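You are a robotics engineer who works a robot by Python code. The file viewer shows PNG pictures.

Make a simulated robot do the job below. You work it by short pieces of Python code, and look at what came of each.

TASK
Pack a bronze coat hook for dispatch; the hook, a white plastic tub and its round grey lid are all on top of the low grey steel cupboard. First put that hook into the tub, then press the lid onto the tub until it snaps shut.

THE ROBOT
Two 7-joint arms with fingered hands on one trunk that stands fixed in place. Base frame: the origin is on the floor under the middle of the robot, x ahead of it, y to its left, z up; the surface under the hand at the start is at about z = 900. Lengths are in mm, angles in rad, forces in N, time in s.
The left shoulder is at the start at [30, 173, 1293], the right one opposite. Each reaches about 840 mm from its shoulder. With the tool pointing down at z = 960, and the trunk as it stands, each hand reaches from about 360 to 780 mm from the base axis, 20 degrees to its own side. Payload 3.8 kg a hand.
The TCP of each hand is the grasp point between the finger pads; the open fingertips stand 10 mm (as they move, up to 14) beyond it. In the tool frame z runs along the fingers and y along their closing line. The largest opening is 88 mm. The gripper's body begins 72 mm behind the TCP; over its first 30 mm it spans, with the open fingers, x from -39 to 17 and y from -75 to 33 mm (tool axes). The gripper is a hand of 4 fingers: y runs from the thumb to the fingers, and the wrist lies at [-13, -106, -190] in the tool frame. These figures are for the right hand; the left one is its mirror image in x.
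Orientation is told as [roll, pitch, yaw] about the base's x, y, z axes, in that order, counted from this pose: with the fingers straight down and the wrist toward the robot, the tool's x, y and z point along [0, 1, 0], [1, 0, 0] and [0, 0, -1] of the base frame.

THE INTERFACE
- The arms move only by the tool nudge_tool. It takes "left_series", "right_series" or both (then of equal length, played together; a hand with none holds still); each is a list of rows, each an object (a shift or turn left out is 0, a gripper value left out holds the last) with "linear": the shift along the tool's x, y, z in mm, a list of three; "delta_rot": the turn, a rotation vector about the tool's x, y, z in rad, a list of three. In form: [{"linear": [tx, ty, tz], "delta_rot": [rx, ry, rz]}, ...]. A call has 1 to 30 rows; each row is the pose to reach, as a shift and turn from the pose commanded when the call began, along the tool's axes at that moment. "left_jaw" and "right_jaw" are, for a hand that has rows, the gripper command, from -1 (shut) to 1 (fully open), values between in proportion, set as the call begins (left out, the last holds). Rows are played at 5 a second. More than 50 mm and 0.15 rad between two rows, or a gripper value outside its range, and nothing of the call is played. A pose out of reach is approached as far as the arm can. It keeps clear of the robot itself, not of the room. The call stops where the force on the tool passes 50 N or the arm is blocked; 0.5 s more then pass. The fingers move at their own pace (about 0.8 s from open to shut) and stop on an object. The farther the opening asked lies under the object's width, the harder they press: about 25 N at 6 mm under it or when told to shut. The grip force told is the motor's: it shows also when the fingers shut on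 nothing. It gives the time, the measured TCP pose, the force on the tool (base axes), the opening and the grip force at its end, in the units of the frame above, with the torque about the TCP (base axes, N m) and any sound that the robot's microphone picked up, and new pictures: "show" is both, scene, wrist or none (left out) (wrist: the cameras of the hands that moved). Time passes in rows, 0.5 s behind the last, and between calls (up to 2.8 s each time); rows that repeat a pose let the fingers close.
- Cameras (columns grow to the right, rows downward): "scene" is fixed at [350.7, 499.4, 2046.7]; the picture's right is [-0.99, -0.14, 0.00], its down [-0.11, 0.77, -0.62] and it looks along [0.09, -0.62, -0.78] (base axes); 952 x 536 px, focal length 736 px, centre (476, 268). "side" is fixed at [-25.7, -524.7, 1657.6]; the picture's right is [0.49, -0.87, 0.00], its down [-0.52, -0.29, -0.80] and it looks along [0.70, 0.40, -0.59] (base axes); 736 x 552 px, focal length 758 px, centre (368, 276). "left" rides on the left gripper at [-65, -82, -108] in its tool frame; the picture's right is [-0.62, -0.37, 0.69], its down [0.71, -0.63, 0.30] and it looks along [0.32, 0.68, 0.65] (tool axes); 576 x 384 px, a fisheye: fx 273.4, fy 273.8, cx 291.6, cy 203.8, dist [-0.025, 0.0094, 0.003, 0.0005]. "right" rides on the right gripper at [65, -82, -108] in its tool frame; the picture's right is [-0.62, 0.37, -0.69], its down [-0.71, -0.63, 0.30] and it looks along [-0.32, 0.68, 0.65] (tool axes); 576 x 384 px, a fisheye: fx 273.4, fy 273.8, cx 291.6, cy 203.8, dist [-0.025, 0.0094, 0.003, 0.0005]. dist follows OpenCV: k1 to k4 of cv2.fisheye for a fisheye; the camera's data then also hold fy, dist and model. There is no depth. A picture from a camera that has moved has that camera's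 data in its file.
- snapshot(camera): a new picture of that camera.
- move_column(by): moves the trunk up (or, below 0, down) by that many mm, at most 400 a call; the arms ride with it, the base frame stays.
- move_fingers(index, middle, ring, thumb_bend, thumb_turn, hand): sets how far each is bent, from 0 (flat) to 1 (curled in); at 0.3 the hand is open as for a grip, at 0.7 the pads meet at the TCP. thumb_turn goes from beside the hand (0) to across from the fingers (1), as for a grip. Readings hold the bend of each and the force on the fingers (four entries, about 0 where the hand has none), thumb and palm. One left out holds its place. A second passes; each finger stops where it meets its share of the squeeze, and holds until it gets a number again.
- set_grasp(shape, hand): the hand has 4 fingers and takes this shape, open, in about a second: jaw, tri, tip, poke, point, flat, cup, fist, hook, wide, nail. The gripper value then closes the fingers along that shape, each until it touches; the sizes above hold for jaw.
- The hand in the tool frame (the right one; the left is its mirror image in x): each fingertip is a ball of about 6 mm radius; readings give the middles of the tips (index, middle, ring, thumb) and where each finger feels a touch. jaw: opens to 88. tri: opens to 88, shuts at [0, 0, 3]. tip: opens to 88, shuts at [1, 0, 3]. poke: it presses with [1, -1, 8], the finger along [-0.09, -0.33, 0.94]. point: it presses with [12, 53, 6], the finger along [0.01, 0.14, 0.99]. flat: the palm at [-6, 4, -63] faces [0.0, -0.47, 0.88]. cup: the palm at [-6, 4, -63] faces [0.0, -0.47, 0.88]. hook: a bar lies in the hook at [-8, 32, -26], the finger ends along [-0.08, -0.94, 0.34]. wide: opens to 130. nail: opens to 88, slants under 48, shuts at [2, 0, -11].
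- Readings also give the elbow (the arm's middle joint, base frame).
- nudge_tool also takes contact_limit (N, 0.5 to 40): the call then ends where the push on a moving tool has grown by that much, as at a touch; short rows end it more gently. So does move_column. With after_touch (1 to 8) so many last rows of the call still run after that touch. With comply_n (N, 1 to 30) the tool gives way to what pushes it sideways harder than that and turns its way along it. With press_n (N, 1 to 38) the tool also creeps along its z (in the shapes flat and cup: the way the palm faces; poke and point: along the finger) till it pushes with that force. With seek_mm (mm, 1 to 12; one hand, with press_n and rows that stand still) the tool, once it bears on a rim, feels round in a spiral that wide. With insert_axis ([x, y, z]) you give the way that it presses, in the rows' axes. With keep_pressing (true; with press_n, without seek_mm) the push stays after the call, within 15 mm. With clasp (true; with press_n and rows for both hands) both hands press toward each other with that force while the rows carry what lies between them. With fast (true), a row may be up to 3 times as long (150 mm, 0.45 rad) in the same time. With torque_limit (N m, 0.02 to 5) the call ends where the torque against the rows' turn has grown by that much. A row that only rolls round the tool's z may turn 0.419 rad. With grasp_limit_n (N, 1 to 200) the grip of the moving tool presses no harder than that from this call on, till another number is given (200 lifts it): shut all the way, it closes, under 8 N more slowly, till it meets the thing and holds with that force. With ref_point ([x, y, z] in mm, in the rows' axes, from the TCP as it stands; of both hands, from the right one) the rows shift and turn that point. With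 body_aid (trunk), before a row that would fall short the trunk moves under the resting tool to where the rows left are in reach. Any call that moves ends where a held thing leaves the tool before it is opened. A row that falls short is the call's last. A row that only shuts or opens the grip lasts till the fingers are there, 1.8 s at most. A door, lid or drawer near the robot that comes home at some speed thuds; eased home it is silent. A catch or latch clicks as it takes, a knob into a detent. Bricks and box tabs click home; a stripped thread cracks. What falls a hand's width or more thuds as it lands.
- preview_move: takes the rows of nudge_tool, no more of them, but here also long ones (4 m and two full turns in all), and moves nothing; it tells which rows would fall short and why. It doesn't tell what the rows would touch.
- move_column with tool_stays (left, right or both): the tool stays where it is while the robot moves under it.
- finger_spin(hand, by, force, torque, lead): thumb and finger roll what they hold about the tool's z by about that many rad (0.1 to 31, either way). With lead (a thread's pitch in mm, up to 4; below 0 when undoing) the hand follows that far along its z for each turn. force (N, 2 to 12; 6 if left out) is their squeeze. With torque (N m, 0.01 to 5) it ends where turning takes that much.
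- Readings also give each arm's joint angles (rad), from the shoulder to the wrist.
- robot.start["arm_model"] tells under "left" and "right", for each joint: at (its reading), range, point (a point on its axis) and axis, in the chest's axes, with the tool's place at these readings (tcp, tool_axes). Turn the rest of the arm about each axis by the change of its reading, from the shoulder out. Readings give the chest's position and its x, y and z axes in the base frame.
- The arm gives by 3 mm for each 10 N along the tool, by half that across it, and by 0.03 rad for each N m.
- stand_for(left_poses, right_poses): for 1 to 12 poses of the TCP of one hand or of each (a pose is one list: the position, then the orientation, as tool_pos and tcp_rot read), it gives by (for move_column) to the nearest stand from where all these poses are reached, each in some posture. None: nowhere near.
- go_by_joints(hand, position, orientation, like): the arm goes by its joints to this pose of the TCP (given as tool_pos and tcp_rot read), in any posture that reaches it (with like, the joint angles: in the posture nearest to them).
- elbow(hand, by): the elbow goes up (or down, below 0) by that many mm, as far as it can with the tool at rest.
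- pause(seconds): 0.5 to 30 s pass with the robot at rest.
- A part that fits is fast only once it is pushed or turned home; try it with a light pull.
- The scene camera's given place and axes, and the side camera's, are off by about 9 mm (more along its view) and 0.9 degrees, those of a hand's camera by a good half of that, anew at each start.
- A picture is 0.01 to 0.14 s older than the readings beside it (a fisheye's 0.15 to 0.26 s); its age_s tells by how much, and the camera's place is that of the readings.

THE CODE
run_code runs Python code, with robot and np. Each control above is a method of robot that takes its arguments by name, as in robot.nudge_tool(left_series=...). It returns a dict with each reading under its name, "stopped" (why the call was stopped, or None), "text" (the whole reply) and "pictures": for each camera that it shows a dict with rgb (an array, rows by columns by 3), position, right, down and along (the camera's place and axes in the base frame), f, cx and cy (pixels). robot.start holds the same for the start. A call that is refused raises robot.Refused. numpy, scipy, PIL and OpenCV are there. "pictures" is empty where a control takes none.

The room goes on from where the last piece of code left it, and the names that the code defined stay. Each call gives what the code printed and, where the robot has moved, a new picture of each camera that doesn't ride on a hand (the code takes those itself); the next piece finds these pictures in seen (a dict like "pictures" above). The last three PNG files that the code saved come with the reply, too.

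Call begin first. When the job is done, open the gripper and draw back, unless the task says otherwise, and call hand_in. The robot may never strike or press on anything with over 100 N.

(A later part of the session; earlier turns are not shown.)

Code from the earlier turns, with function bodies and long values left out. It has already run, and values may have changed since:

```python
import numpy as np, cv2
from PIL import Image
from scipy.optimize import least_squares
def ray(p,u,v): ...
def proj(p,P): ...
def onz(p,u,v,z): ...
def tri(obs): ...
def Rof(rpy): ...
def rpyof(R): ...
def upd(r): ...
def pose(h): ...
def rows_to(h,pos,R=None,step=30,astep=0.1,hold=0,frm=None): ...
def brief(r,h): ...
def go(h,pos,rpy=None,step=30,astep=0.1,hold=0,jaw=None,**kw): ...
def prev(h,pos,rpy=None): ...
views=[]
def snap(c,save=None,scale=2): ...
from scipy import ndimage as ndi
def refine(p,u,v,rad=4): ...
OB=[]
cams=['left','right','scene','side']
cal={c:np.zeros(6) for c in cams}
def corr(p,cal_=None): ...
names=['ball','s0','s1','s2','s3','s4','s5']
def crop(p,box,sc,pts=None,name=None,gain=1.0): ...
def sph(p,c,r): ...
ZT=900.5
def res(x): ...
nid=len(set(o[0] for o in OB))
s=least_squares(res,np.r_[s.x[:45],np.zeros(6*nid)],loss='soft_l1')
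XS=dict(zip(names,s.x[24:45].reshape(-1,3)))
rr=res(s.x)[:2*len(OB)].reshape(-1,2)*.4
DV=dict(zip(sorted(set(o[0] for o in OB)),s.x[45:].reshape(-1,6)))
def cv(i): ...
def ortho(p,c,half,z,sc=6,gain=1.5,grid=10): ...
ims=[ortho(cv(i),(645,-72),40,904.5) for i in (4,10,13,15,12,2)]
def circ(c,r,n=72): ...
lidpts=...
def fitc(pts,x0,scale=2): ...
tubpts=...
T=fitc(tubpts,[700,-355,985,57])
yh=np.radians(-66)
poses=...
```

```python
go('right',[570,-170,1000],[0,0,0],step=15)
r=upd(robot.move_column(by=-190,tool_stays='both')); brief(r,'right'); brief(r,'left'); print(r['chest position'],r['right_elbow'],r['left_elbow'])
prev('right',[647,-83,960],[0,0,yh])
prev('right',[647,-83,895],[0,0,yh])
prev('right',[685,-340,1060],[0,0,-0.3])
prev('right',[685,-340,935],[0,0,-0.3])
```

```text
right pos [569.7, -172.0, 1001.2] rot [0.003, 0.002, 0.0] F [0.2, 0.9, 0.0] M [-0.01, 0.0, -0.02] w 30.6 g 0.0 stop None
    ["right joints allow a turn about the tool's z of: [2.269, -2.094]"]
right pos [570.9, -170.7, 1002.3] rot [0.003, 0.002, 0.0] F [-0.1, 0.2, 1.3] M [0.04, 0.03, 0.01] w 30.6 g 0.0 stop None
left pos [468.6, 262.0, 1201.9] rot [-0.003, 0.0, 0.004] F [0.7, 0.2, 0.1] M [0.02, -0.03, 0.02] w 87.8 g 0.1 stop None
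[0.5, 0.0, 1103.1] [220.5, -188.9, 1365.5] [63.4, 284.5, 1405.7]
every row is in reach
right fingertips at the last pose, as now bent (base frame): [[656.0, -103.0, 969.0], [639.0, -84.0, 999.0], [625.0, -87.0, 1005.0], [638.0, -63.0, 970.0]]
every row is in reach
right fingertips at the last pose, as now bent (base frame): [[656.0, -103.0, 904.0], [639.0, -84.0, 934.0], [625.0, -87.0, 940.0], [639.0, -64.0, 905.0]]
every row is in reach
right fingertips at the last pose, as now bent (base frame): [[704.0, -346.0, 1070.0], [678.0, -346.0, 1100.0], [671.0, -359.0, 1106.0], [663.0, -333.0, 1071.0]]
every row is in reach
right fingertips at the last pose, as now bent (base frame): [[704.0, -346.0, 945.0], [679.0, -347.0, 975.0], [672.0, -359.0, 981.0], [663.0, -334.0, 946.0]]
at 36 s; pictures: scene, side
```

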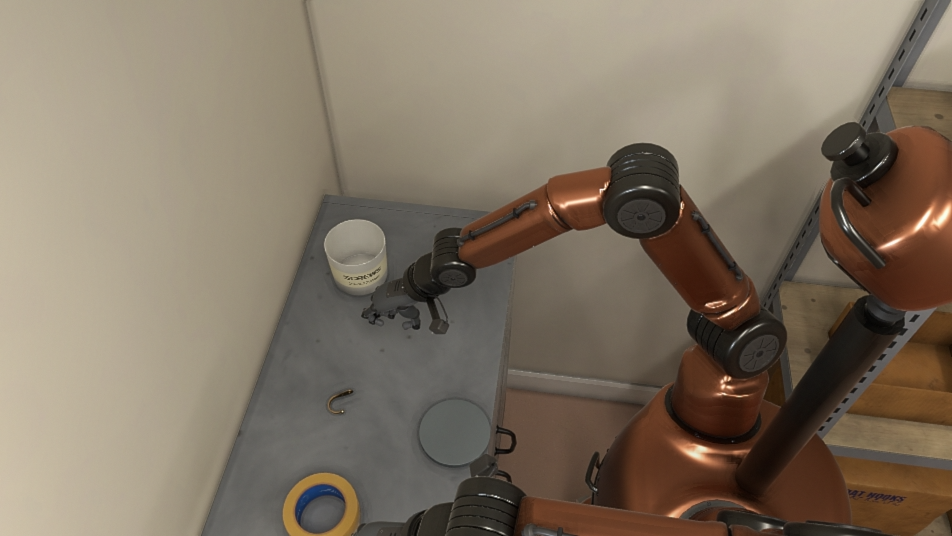

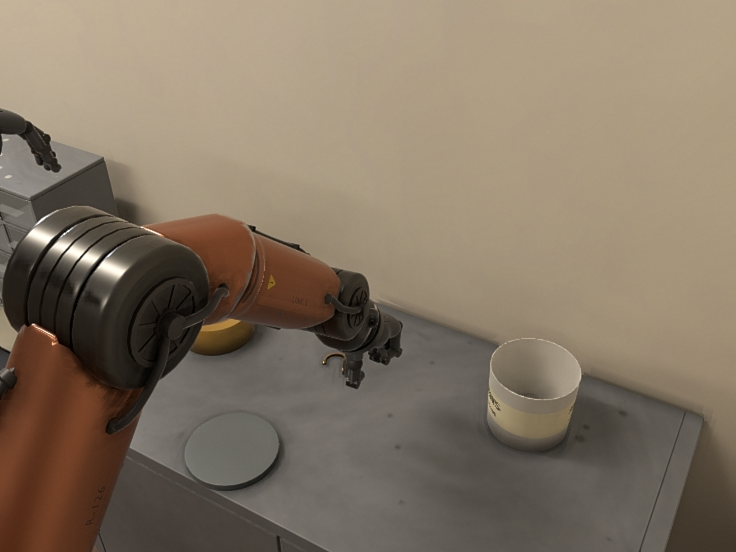

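```python
go('right',[646,-84,975],[0,0,yh],jaw=-0.66,step=20,astep=0.08)
r=go('right',[646,-84,930],[0,0,yh],step=10,hold=3); print(r['right_fingertips'],r['right_elbow'],r['chest position'])
p=snap('right')
def tipsW(r,h='right'):
    return np.array(r[h+'_tool_pos'])+np.array(r[h+'_fingertips'])@Rof(r[h+'_tcp_rot']).T
Tw=tipsW(r); print(Tw.round(1))
q=corr(p)
low=Tw[[0,3]].copy(); low[:,2]=906.5
crop(p,(200,170,400,340),5,[(sph(q,t,6),(0,255,0)) for t in Tw[[0,3]]]+[(sph(q,t,6),(255,0,0)) for t in low]+[(proj(q,XS['ball']),(0,0,255))],'a.png',1.6);
```

```text
right pos [645.2, -85.7, 973.6] rot [-0.003, -0.001, -1.157] F [0.4, 0.3, -0.3] M [-0.01, -0.01, 0.03] w 15.5 g 0.1 stop None
    ["right joints allow a turn about the tool's z of: [0.175, -2.618]"]
right pos [647.0, -84.8, 929.7] rot [0.006, -0.004, -1.153] F [-0.1, 0.5, 0.5] M [0.02, 0.0, 0.02] w 15.5 g 0.1 stop None
    ["right joints allow a turn about the tool's z of: [0.175, -2.618]"]
[[1.9, 14.0, -10.6], [-6.5, -3.0, -38.2], [-20.8, -5.8, -47.1], [1.8, -14.1, -11.6]] [296.8, -7.4, 1178.9] [0.6, 0.1, 1103.0]
view 17 right
[[654.3 -96.8 940.4]
 [639.6 -84.6 967.8]
 [625.3 -87.9 976.7]
 [642.8 -71.2 941.3]]
at 42 s; pictures: scene, side, a.png
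```

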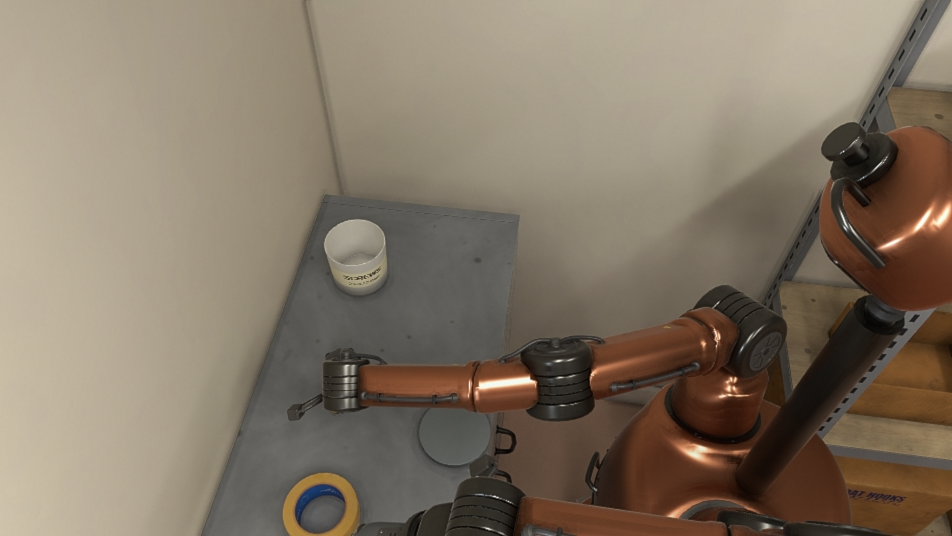

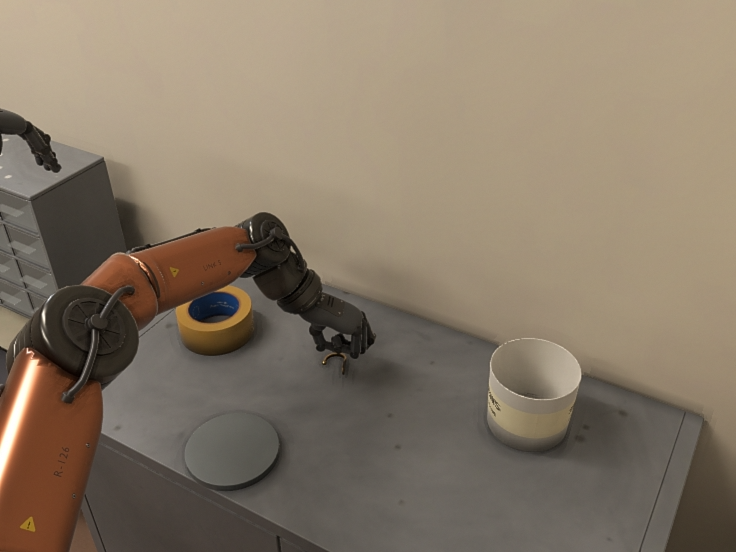

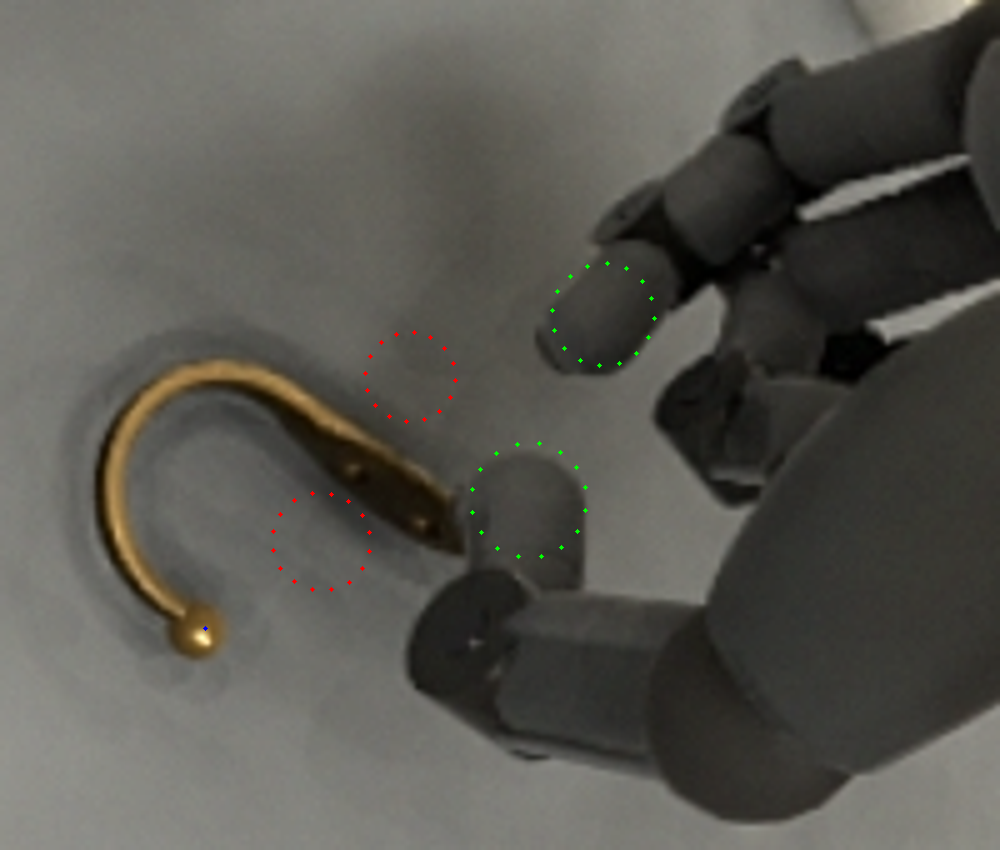

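```python
r=go('right',[645.5,-85,908],[0,0,yh],step=6,hold=1)
r=go('right',[645.5,-85,893],[0,0,yh],step=1.5,contact_limit=2.5)
print(r.get('right_touch'),r['right_finger forces'],r['right_fingertips'])
p=snap('right'); crop(p,(200,170,400,340),5,None,'a.png',1.6);
```

```text
right pos [647.2, -83.5, 907.3] rot [-0.002, 0.0, -1.146] F [-0.4, 0.3, 0.4] M [0.01, -0.03, -0.01] w 15.5 g 0.1 stop None
    ["right joints allow a turn about the tool's z of: [0.175, -2.618]"]
right pos [643.3, -84.2, 896.1] rot [0.0, -0.002, -1.155] F [-0.1, -0.1, 1.6] M [0.02, 0.01, 0.01] w 15.6 g 0.0 stop stopped in row 10 (right hand): the force on the tool changed by as much as was asked; the commanded pose now lies on the row's line, as far along as the tool got
    ["right joints allow a turn about the tool's z of: [0.175, -2.618]", "stopped in row 10 (right hand): the force on the tool changed by as much as was asked; the commanded pose now lies on the row's line, as far along as the tool got"]
[None, [-7.1, 1.8, -19.7], None, None] [0.0, 1.7, 0.0, 0.0, 0.0, 0.0] [[1.9, 14.0, -10.6], [-7.1, -2.3, -39.6], [-20.8, -5.8, -47.1], [1.8, -14.1, -11.6]]
view 18 right
at 45 s; pictures: scene, side, a.png
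```

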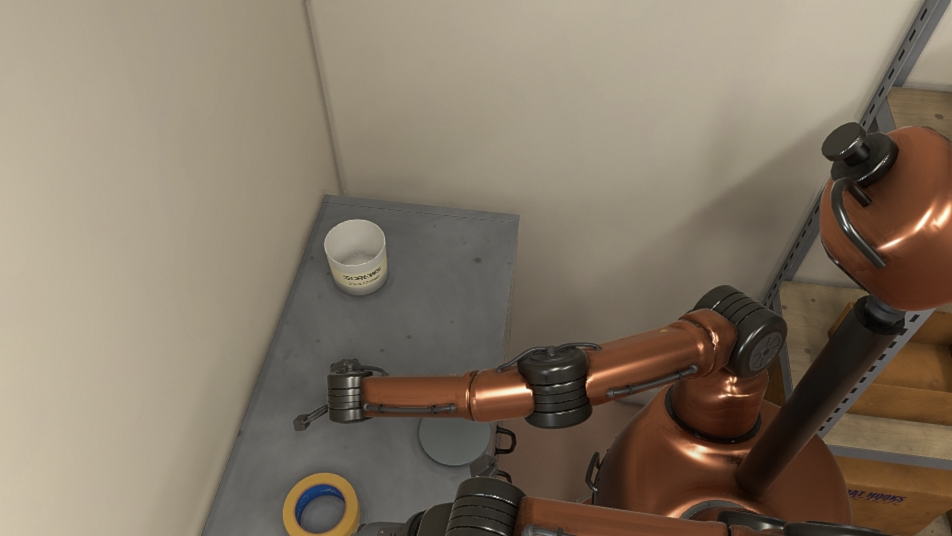

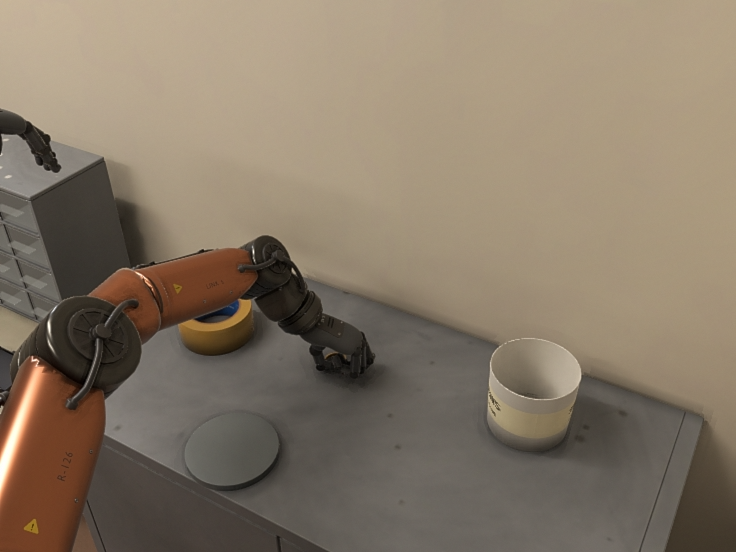

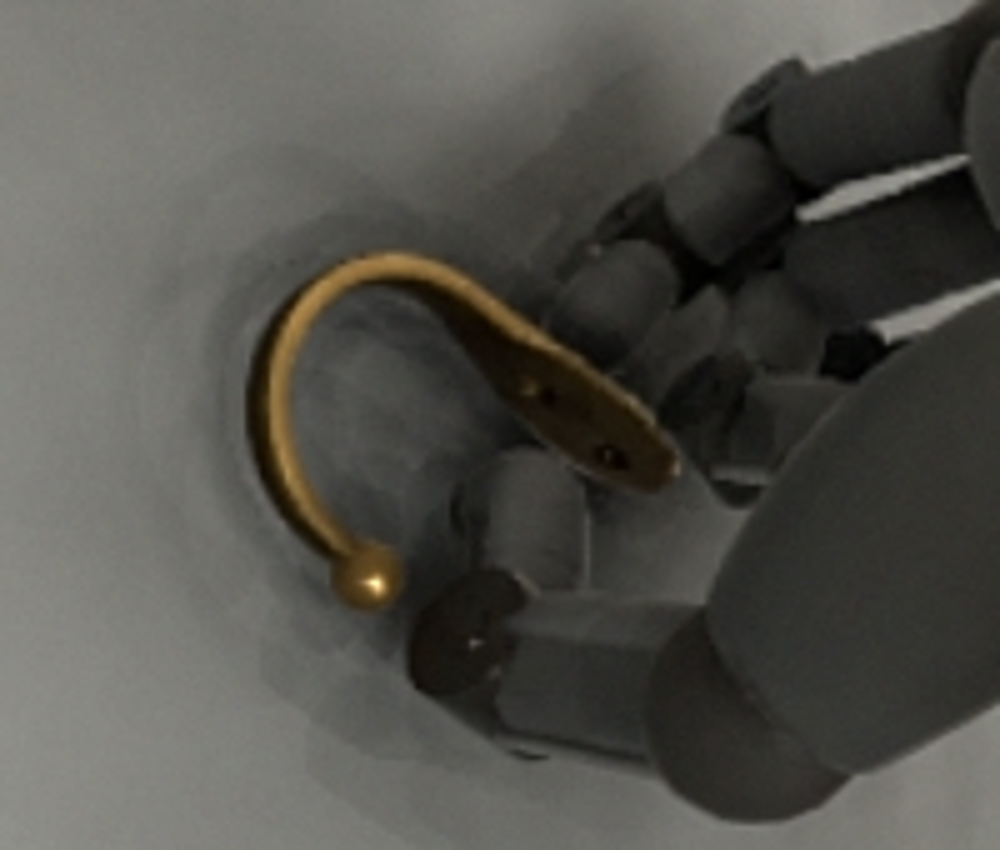

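```python
def rel(h,d=(0,0,0),rv=(0,0,0),n=1,hold=0,jaw=None,**kw):
    # shift d and turn rv given in the base frame, from the commanded pose
    _,Rc=pose(h); dl=Rc.T@np.array(d,float); rl=Rc.T@np.array(rv,float)
    rows=[{'linear':(dl*i/n).tolist(),'delta_rot':(rl*i/n).tolist()} for i in range(1,n+1)]
    rows+=[rows[-1]]*hold
    a={h+'_series':rows}
    if jaw is not None: a[h+'_jaw']=jaw
    r=upd(robot.nudge_tool(**a,**kw)); brief(r,h)
    print('    ff',r[h+'_finger forces'],'touch',r.get(h+'_touch'))
    return r
r=rel('right',(0.9,0.4,1.5),hold=1)
r=rel('right',hold=6,jaw=-1,grasp_limit_n=7); print(r['right_fingertips'])
p=snap('right'); crop(p,(200,170,400,340),4,None,'a.png',1.6);
r=rel('right',(0,0,32),n=4,hold=1); print(r['right_fingertips'])
p=snap('right'); crop(p,(200,170,400,340),4,None,'b.png',1.6);
```

```text
right pos [645.9, -84.0, 898.0] rot [0.0, -0.002, -1.155] F [-0.6, -1.0, -0.1] M [-0.01, 0.01, 0.0] w 15.7 g 0.0 stop None
    ["right joints allow a turn about the tool's z of: [0.349, -2.618]"]
    ff [0.1, 0.0, 0.0, 0.0, 0.0, 0.0] touch None
right pos [646.0, -84.1, 898.0] rot [0.0, -0.002, -1.155] F [0.0, 0.4, -0.3] M [0.02, -0.02, -0.01] w 0.0 g 6.3 stop None
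    ["right joints allow a turn about the tool's z of: [0.349, -2.618]"]
    ff [5.2, 0.0, 0.1, 0.1, 5.2, 0.0] touch [[3.3, -0.9, -8.9], None, None, [1.3, -3.5, -11.2]]
[[3.1, 3.0, -9.6], [-6.8, -3.4, -48.6], [-21.2, -4.7, -53.3], [1.4, -8.2, -12.3]]
view 19 right
right pos [644.2, -85.3, 929.9] rot [0.0, -0.002, -1.155] F [0.3, -0.6, -0.7] M [0.02, 0.0, -0.04] w 0.0 g 7.0 stop None
    ["right joints allow a turn about the tool's z of: [0.349, -2.618]"]
    ff [5.2, 0.0, 0.1, 0.0, 5.3, 0.0] touch [[2.4, -1.4, -10.3], None, None, [2.3, -3.2, -10.9]]
[[3.1, 3.0, -9.6], [-7.4, -1.4, -49.8], [-20.8, -4.0, -54.6], [1.4, -8.2, -12.3]]
view 20 right
at 50 s; pictures: scene, side, a.png, b.png
```

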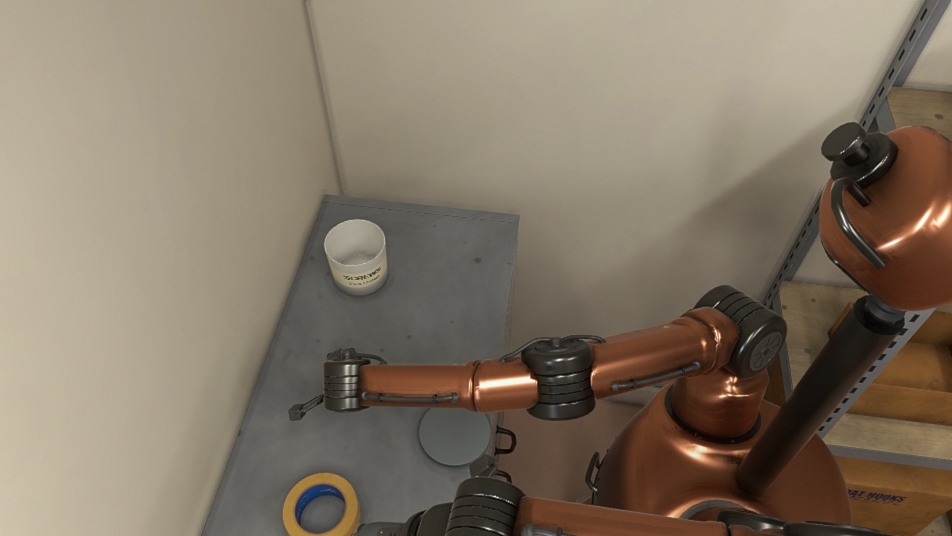

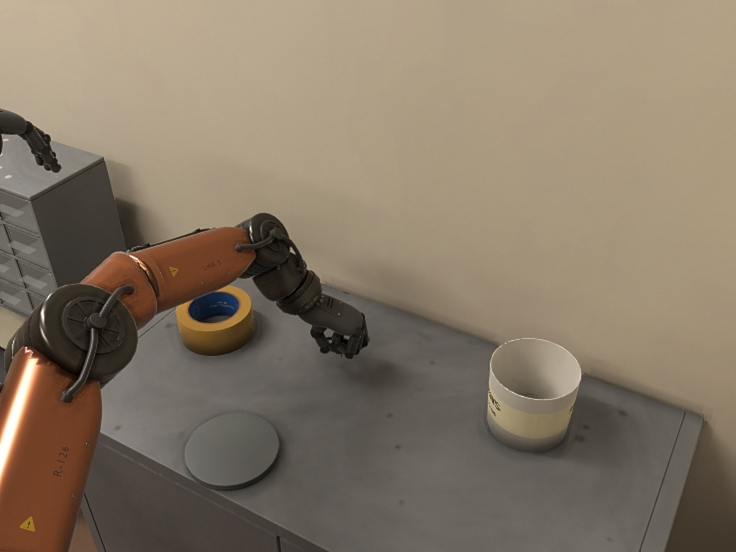

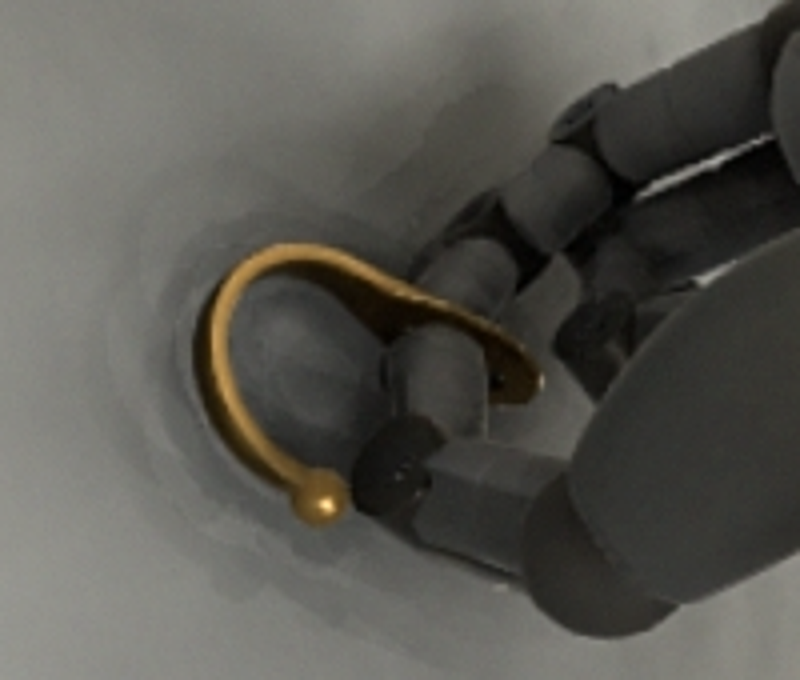

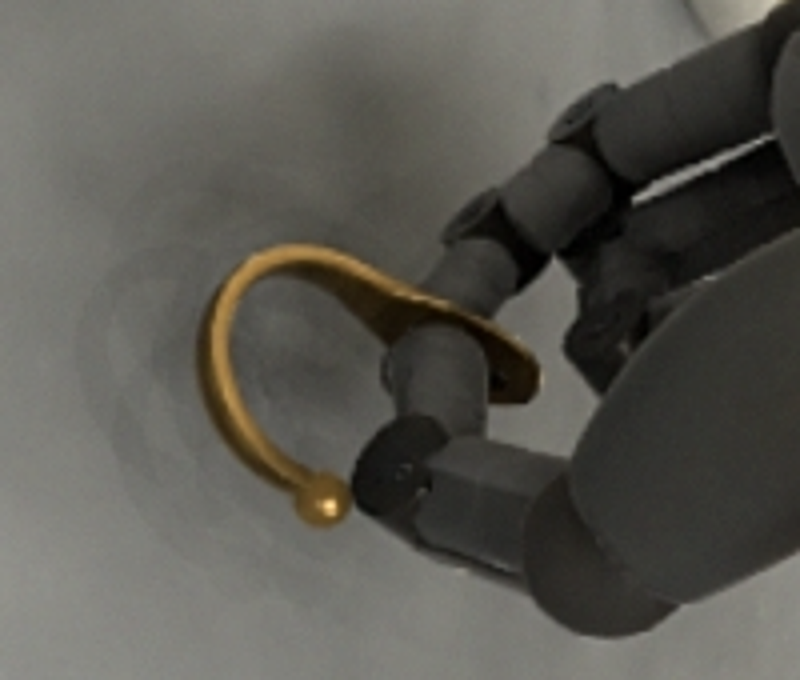

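```python
go('right',[640,-100,1050],[0,0,yh],step=15)
go('right',[640,-250,1050],[0,0,-0.3],step=15,astep=0.07,hold=2); snap('right','a.png')
r=go('right',[684,-341,1040],[0,0,-0.3],step=12,hold=3); snap('right','b.png')
print(r['right_finger forces'],r['right_elbow'],r['chest position'])
p=snap('side'); crop(p,(400,170,640,470),4,None,'c.png',1.5);
```

```text
right pos [640.1, -101.0, 1050.2] rot [0.0, -0.002, -1.155] F [-1.1, 0.3, -0.3] M [0.0, -0.01, -0.04] w 0.0 g 6.2 stop None
    ["right joints allow a turn about the tool's z of: [0.175, -2.443]"]
right pos [639.8, -247.6, 1049.7] rot [0.003, 0.005, -0.295] F [1.0, 0.2, -0.2] M [0.01, 0.0, 0.05] w 0.0 g 7.3 stop None
    ["right joints allow a turn about the tool's z of: [1.222, -1.396]"]
view 21 right
right pos [684.4, -342.8, 1039.9] rot [0.003, -0.005, -0.296] F [0.0, 0.3, 0.1] M [-0.04, -0.03, 0.02] w 0.0 g 6.8 stop None
    ["right joints allow a turn about the tool's z of: [0.873, -0.698]"]
view 22 right
[5.2, 0.0, 0.0, 0.0, 5.2, 0.0] [294.1, -240.4, 1277.3] [0.6, -0.1, 1103.0]
view 23 side
at 58 s; pictures: scene, side, a.png, b.png, c.png
```

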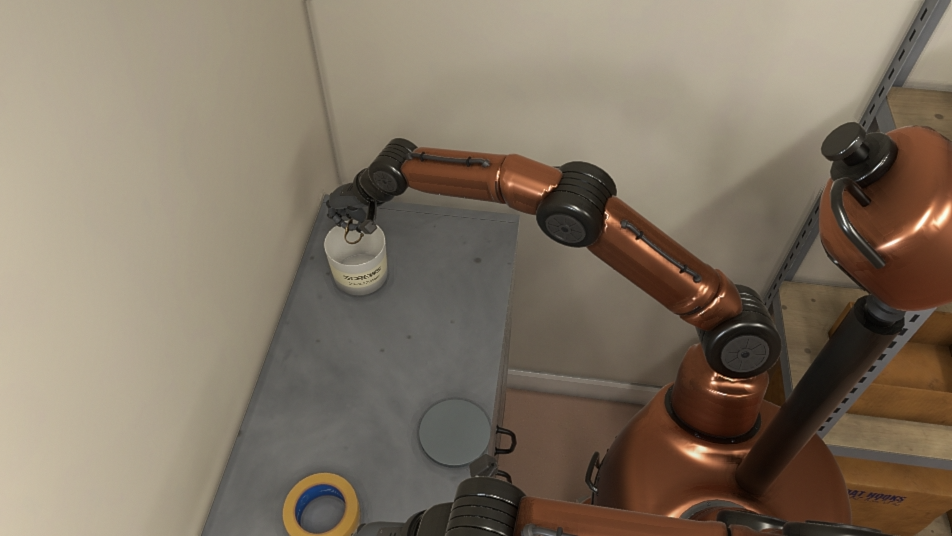

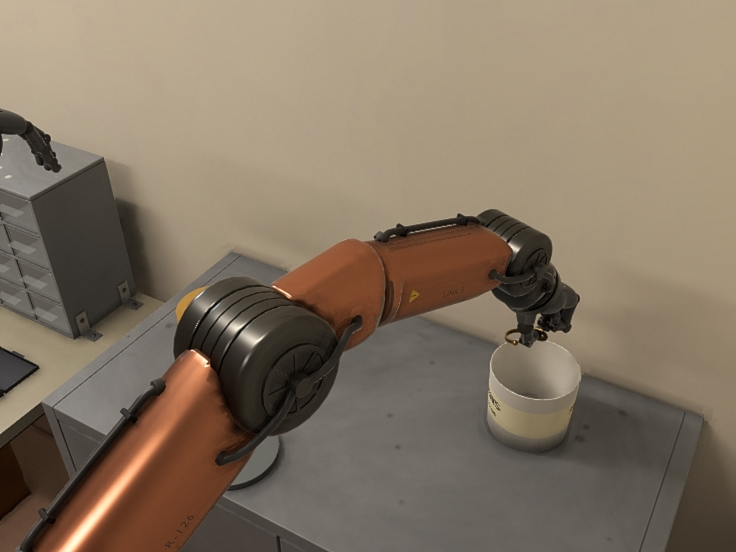

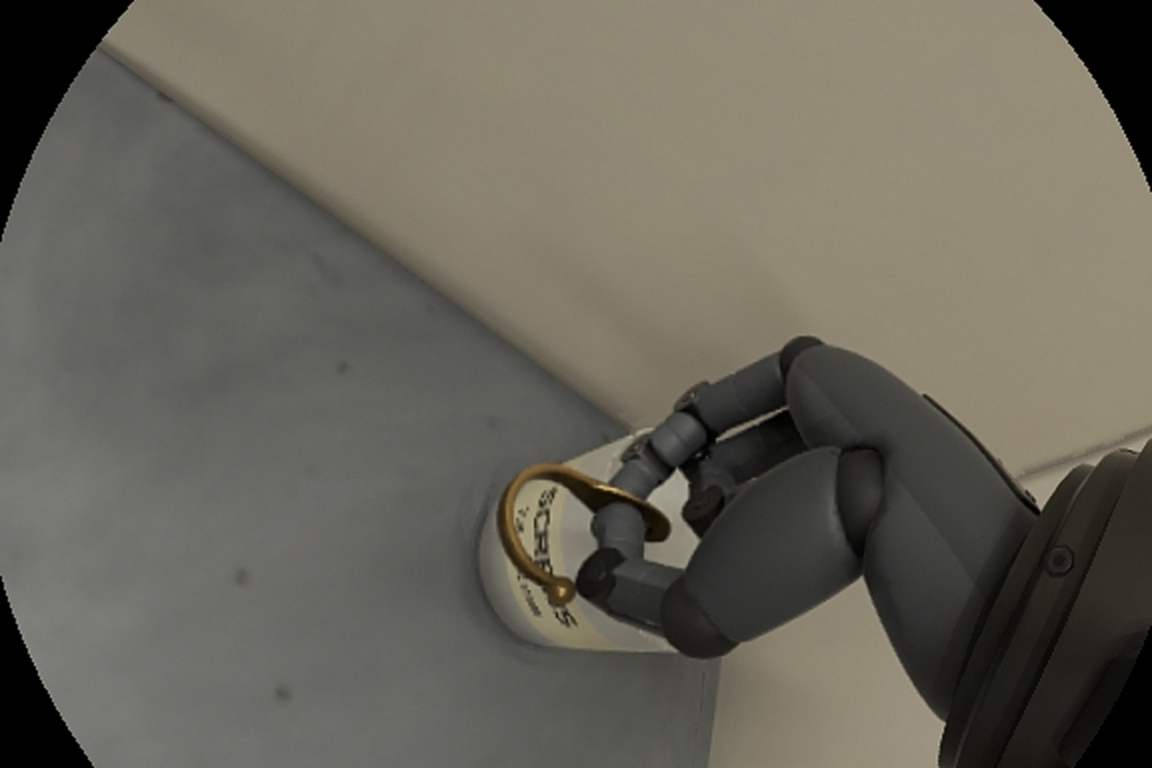

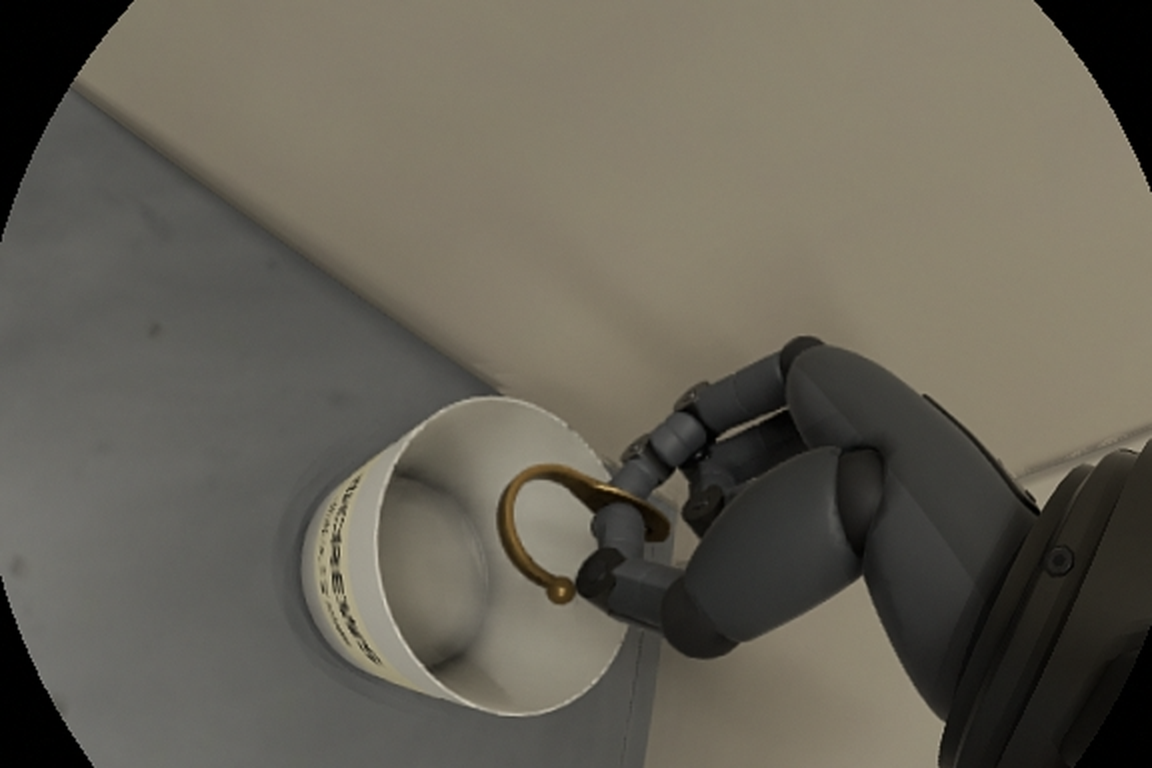

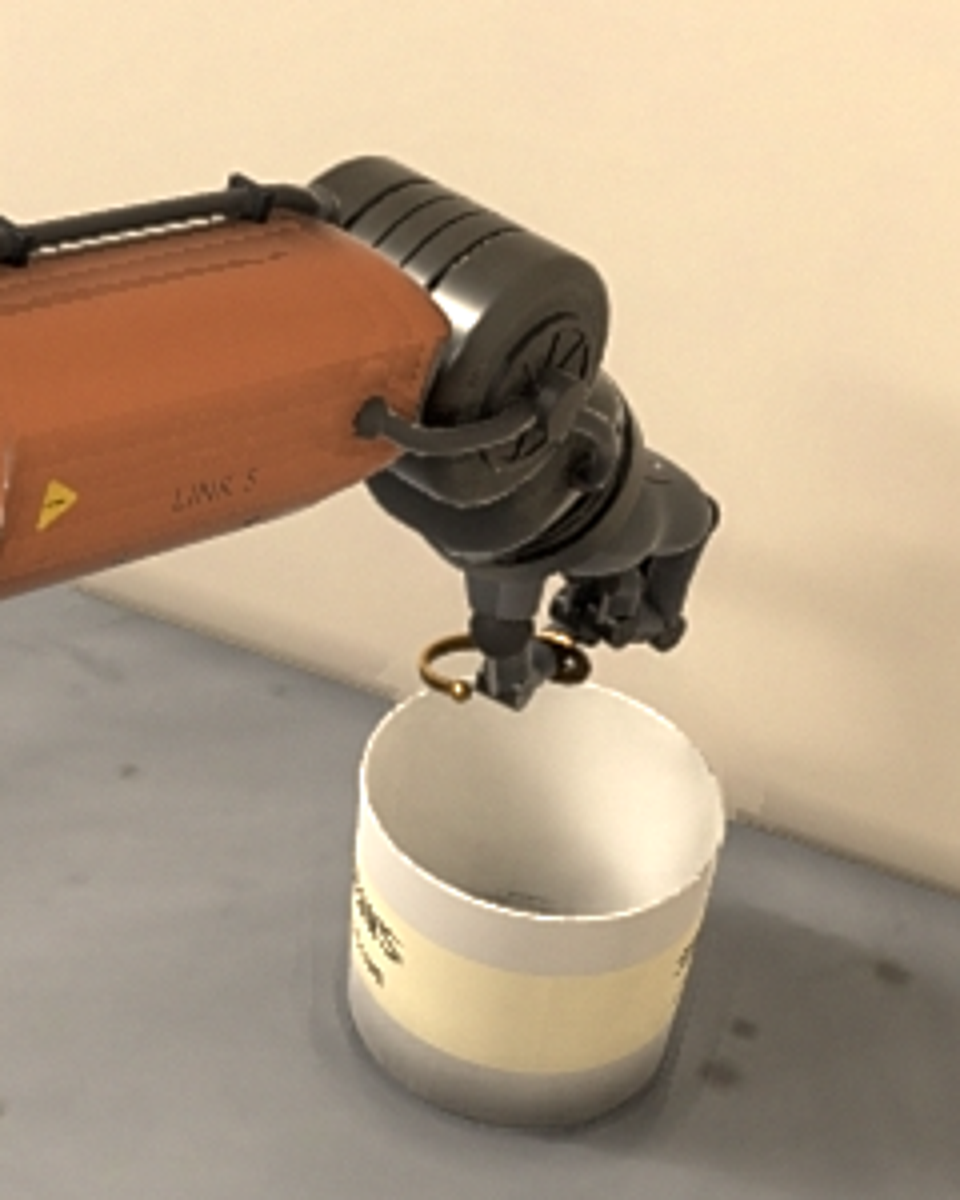

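```python
def rimpts(p,x,w=3.0,thr=4,n=90,mode='ridge',sign=1):
    g=ndi.gaussian_filter(p['rgb'].astype(float).mean(2),0.6)
    C=circ(x[:3],x[3],n); uv=proj(p,C); tg=np.roll(uv,-1,0)-np.roll(uv,1,0); tg/=np.linalg.norm(tg,axis=1)[:,None]
    nr=np.stack([tg[:,1],-tg[:,0]],1); cen=uv.mean(0)
    nr*=np.sign(((uv-cen)*nr).sum(1))[:,None]
    ss=np.arange(-w-2,w+2.01,.25); out=[]
    for a,t,nn in zip(uv,tg,nr):
        if not(5<a[0]<g.shape[1]-5 and 5<a[1]<g.shape[0]-5): continue
        pr=np.mean([ndi.map_coordinates(g,[a[1]+ss*nn[1]+k*t[1],a[0]+ss*nn[0]+k*t[0]],order=1) for k in(-1.5,-.5,.5,1.5)],0)
        if mode=='ridge':
            sc=pr[8:-8]-np.maximum(pr[:-16],pr[16:])
            if pr[8:-8].max()<110: continue
        else:
            sc=sign*(pr[5:-11]-pr[11:-5])
        j=sc.argmax()
        if sc[j]>thr and 0<j<len(sc)-1: out.append(a+ss[8+j]*nn)
    return np.array(out).reshape(-1,2)
def fitc2(PP,x0,fix={}):
    Rs=[(k,)+ray(p,u,v) for k,(p,uv) in enumerate(PP) for u,v in uv]
    K=np.array([r[0] for r in Rs]);O=np.array([r[1] for r in Rs]);D=np.array([r[2] for r in Rs])
    def f(x):
        Q=O+D*((x[2]-O[:,2])/D[:,2])[:,None]
        return np.r_[np.linalg.norm(Q[:,:2]-x[:2],axis=1)-x[3],[(x[k]-v)*100 for k,v in fix.items()]]
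    s=least_squares(f,x0,loss='cauchy',f_scale=.5); print(s.x.round(2),'n',len(O),'mad',np.median(np.abs(s.fun)).round(2)); return s.x
ids=[22,9,3,13,2,6,8,7]
for it in range(2):
    PP=[(cv(i),rimpts(cv(i),T,w=4 if it==0 else 2)) for i in ids]
    T=fitc2(PP,T)
for i,pp in zip(ids,PP):
    if len(pp[1])>8: print(i,end=' '); fitc2([pp],T,{2:T[2]})
crop(PP[0][0],(140,180,350,370),5,[(PP[0][1],(255,0,0)),(proj(PP[0][0],circ(T[:3],T[3])),(0,255,0))],'a.png',1.2);
```

```text
[ 678.97 -345.38  999.98   54.77] n 369 mad 0.58
[ 678.83 -345.18 1000.07   54.78] n 330 mad 0.5
22 [ 680.5  -349.12 1000.07   55.8 ] n 21 mad 0.13
9 [ 678.82 -345.52 1000.07   54.96] n 53 mad 0.36
3 [ 678.97 -345.91 1000.07   54.12] n 38 mad 0.55
13 [ 679.11 -345.58 1000.07   54.69] n 44 mad 0.32
2 [ 678.3  -344.51 1000.07   54.05] n 33 mad 0.39
6 [ 677.26 -345.08 1000.07   56.08] n 13 mad 0.22
8 [ 679.01 -344.76 1000.07   55.09] n 78 mad 0.33
7 [ 677.84 -344.31 1000.07   54.  ] n 50 mad 0.36
at 58 s; pictures: a.png
```

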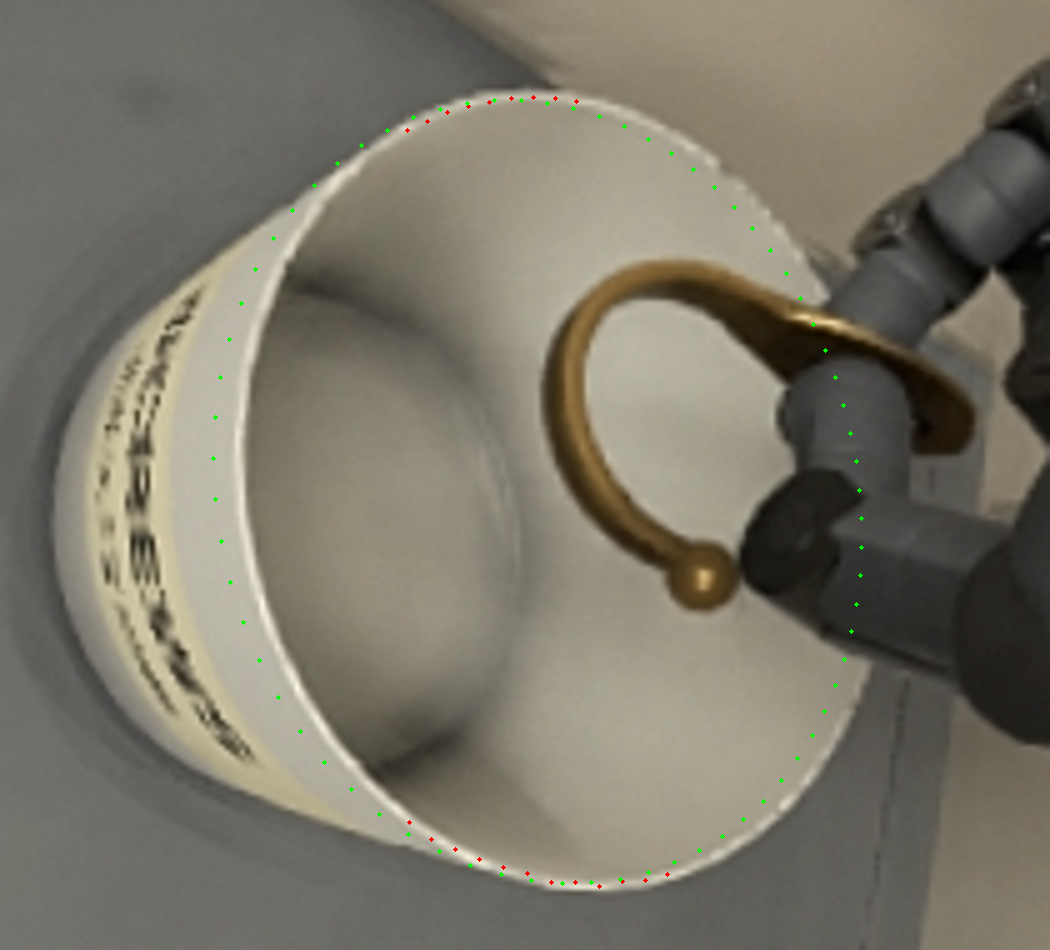

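```python
x22=np.array([681,-349,1000,55.5])
for it in range(3):
    uv22=rimpts(cv(22),x22,w=4); x22=fitc2([(cv(22),uv22)],x22,{2:1000})
RIM={i:pp[1] for i,pp in zip(ids,PP)}; RIM[22]=uv22
for i,o in {21:dict(s1=(241,577),s2=(283,693),s0=(343,367)),22:dict(s0=(154,329),s1=(17,566))}.items():
    for k,(u,v) in o.items(): OB.append((i,k,*refine(views[i],u/2-.5,v/2-.5)))
def BA(sig=(.7,.003)):
    global XS,DV,T
    idl=sorted(set(o[0] for o in OB)|set(RIM))
    def res(x):
        c={n:x[6*j:6*j+6] for j,n in enumerate(cams)}; X=x[24:45].reshape(-1,3); t=x[45:49]; dv=x[49:].reshape(-1,6)
        V={i:corr(views[i],{views[i]['cam']:c[views[i]['cam']]+dv[j]}) for j,i in enumerate(idl)}
        out=[(proj(V[i],X[names.index(k)])[0]-[u,v])/0.4 for i,k,u,v in OB]
        for i in RIM:
            p=V[i]; D=RC[i]@np.stack([p['right'],p['down'],p['along']]); O=p['position']
            Q=O+D*((t[2]-O[2])/D[:,2])[:,None]
            out.append((np.linalg.norm(Q[:,:2]-t[:2],axis=1)-t[3])/(np.linalg.norm(Q-O,axis=1)/p['f'])/1.0)
        for n in cams:
            s=(5,0.006) if n in('left','right') else (6,0.01)
            out+= [c[n][:3]/s[0],c[n][3:]/s[1]]
        out.append((X[1:,2]-ZT)/0.3)
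        out.append((dv/np.array([sig[0]]*3+[sig[1]]*3)).ravel())
        return np.concatenate(out)
    RC={}
    for i in RIM:
        p=dict(views[i]); p.update(right=[1,0,0],down=[0,1,0],along=[0,0,1])
        RC[i]=np.array([ray(p,u,v)[1] for u,v in RIM[i]])
    x0=np.r_[np.concatenate([cal[n] for n in cams]),np.concatenate([XS[k] for k in names]),T,np.zeros(6*len(idl))]
    s=least_squares(res,x0,loss='soft_l1',x_scale='jac',max_nfev=25)
    for j,n in enumerate(cams): cal[n]=s.x[6*j:6*j+6]; print(n,cal[n].round(4))
    XS=dict(zip(names,s.x[24:45].reshape(-1,3))); T=s.x[45:49]; DV=dict(zip(idl,s.x[49:].reshape(-1,6)))
    print({k:XS[k].round(1).tolist() for k in XS}); print('tub',T.round(2))
    np.set_printoptions(suppress=True)
    for i in DV: print(i,DV[i].round(4))
BA()
crop(cv(22),(140,180,350,370),5,[(RIM[22],(255,0,0)),(proj(cv(22),circ(T[:3],T[3])),(0,255,0))],'a.png',1.2);
```

```text
[ 680.49 -348.87 1000.     55.87] n 63 mad 0.09
[ 680.46 -348.85 1000.     55.86] n 64 mad 0.14
[ 680.46 -348.83 1000.     55.84] n 64 mad 0.16
left [-4.71760e+00  4.89730e+00  1.18064e+01  1.40000e-03 -4.00000e-04
 -5.90000e-03]
right [-9.2572e+00 -1.1972e+00 -6.2471e+00  6.3000e-03  1.8000e-03 -2.6000e-03]
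scene [ 4.1019 -1.2344  1.3161 -0.0062  0.0108  0.    ]
side [-1.0050e+00 -5.9423e+00  5.8655e+00 -2.9000e-03 -1.3500e-02  4.2000e-03]
{'ball': [641.6, -52.3, 904.2], 's0': [721.9, -186.4, 900.4], 's1': [601.3, -183.0, 900.5], 's2': [558.3, -218.0, 900.5], 's3': [485.5, -262.3, 900.6], 's4': [457.8, -415.2, 900.5], 's5': [404.7, 119.5, 900.5]}
tub [ 678.93 -345.84  999.76   54.73]
2 [ 0.1129 -0.103  -0.0778  0.0001  0.0007 -0.0021]
3 [-0.1565  0.0509 -0.0259 -0.0003  0.0004 -0.0007]
4 [-0.1489  0.0424  0.0252 -0.0013 -0.0004 -0.0003]
5 [ 0.1265 -0.1136  0.0597  0.0005  0.0014 -0.0005]
6 [-0.1617  0.2559  0.0835  0.001  -0.0019  0.0017]
7 [ 0.0462 -0.0165  0.0175 -0.0005  0.0007  0.    ]
8 [-0.0135 -0.0577  0.0573 -0.0003 -0.0007  0.0004]
9 [ 0.509  -0.078   0.2499 -0.0008 -0.0002 -0.0004]
10 [ 0.1743 -0.6113  0.6577  0.0043  0.0013  0.0004]
11 [-0.0295 -0.14    0.0476  0.0006 -0.0001  0.0008]
12 [ 0.6831 -0.3652 -0.9095  0.0037  0.0022  0.0018]
13 [ 0.0584  0.007  -0.1212 -0.0014 -0.0002  0.0008]
14 [-0.6055  0.3244 -0.1588 -0.0005 -0.0016 -0.0019]
15 [-0.5602  0.1251 -0.0987 -0.0014 -0.0011  0.0007]
16 [ 0.2049 -0.153  -0.6072  0.0006  0.0016  0.0007]
21 [ 0.364   0.3362  0.0883 -0.0008  0.0012 -0.0024]
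22 [-1.8821  0.4     0.6728 -0.     -0.0058 -0.0009]
at 58 s; pictures: a.png
```

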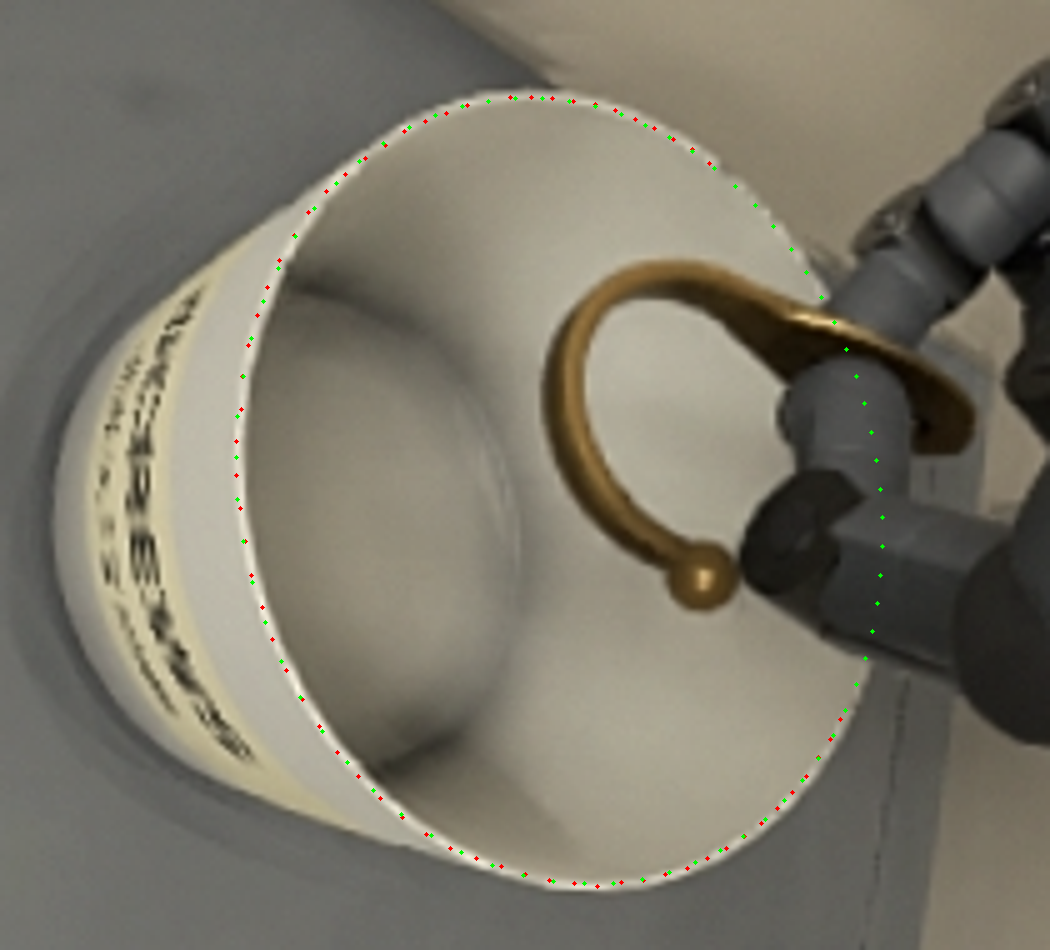

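```python
r=rel('right',(0,2,-40),n=8,contact_limit=3)
r=rel('right',(0,0,-40),n=10,hold=1,contact_limit=2.5)
p=snap('right','a.png')
p=snap('side'); crop(p,(430,260,620,470),4,[(proj(cv(8),circ(T[:3],T[3],36)),(0,255,0))],'b.png',1.5)
p=snap('scene'); crop(p,(290,160,430,310),6,[(proj(cv(7),circ(T[:3],T[3],36)),(0,255,0))],'c.png',1.3);
```

```text
right pos [684.6, -340.0, 1000.4] rot [0.003, -0.005, -0.296] F [0.2, 0.5, -0.9] M [0.05, 0.01, -0.01] w 0.0 g 6.9 stop None
    ["right joints allow a turn about the tool's z of: [0.873, -0.873]"]
    ff [5.9, 0.0, 0.0, 0.0, 5.9, 0.1] touch [[2.2, 0.0, -10.3], None, None, [2.6, -3.2, -10.3]]
right pos [684.9, -340.0, 960.4] rot [0.003, -0.005, -0.296] F [-0.3, 0.2, -0.4] M [0.02, 0.03, 0.01] w 0.0 g 7.3 stop None
    ["right joints allow a turn about the tool's z of: [1.047, -0.873]"]
    ff [5.9, 0.0, 0.1, 0.0, 5.9, 0.0] touch [[1.8, -1.4, -9.8], None, None, [2.3, -4.0, -11.0]]
view 24 right
view 25 side
view 26 scene
at 63 s; pictures: scene, side, a.png, b.png, c.png
```

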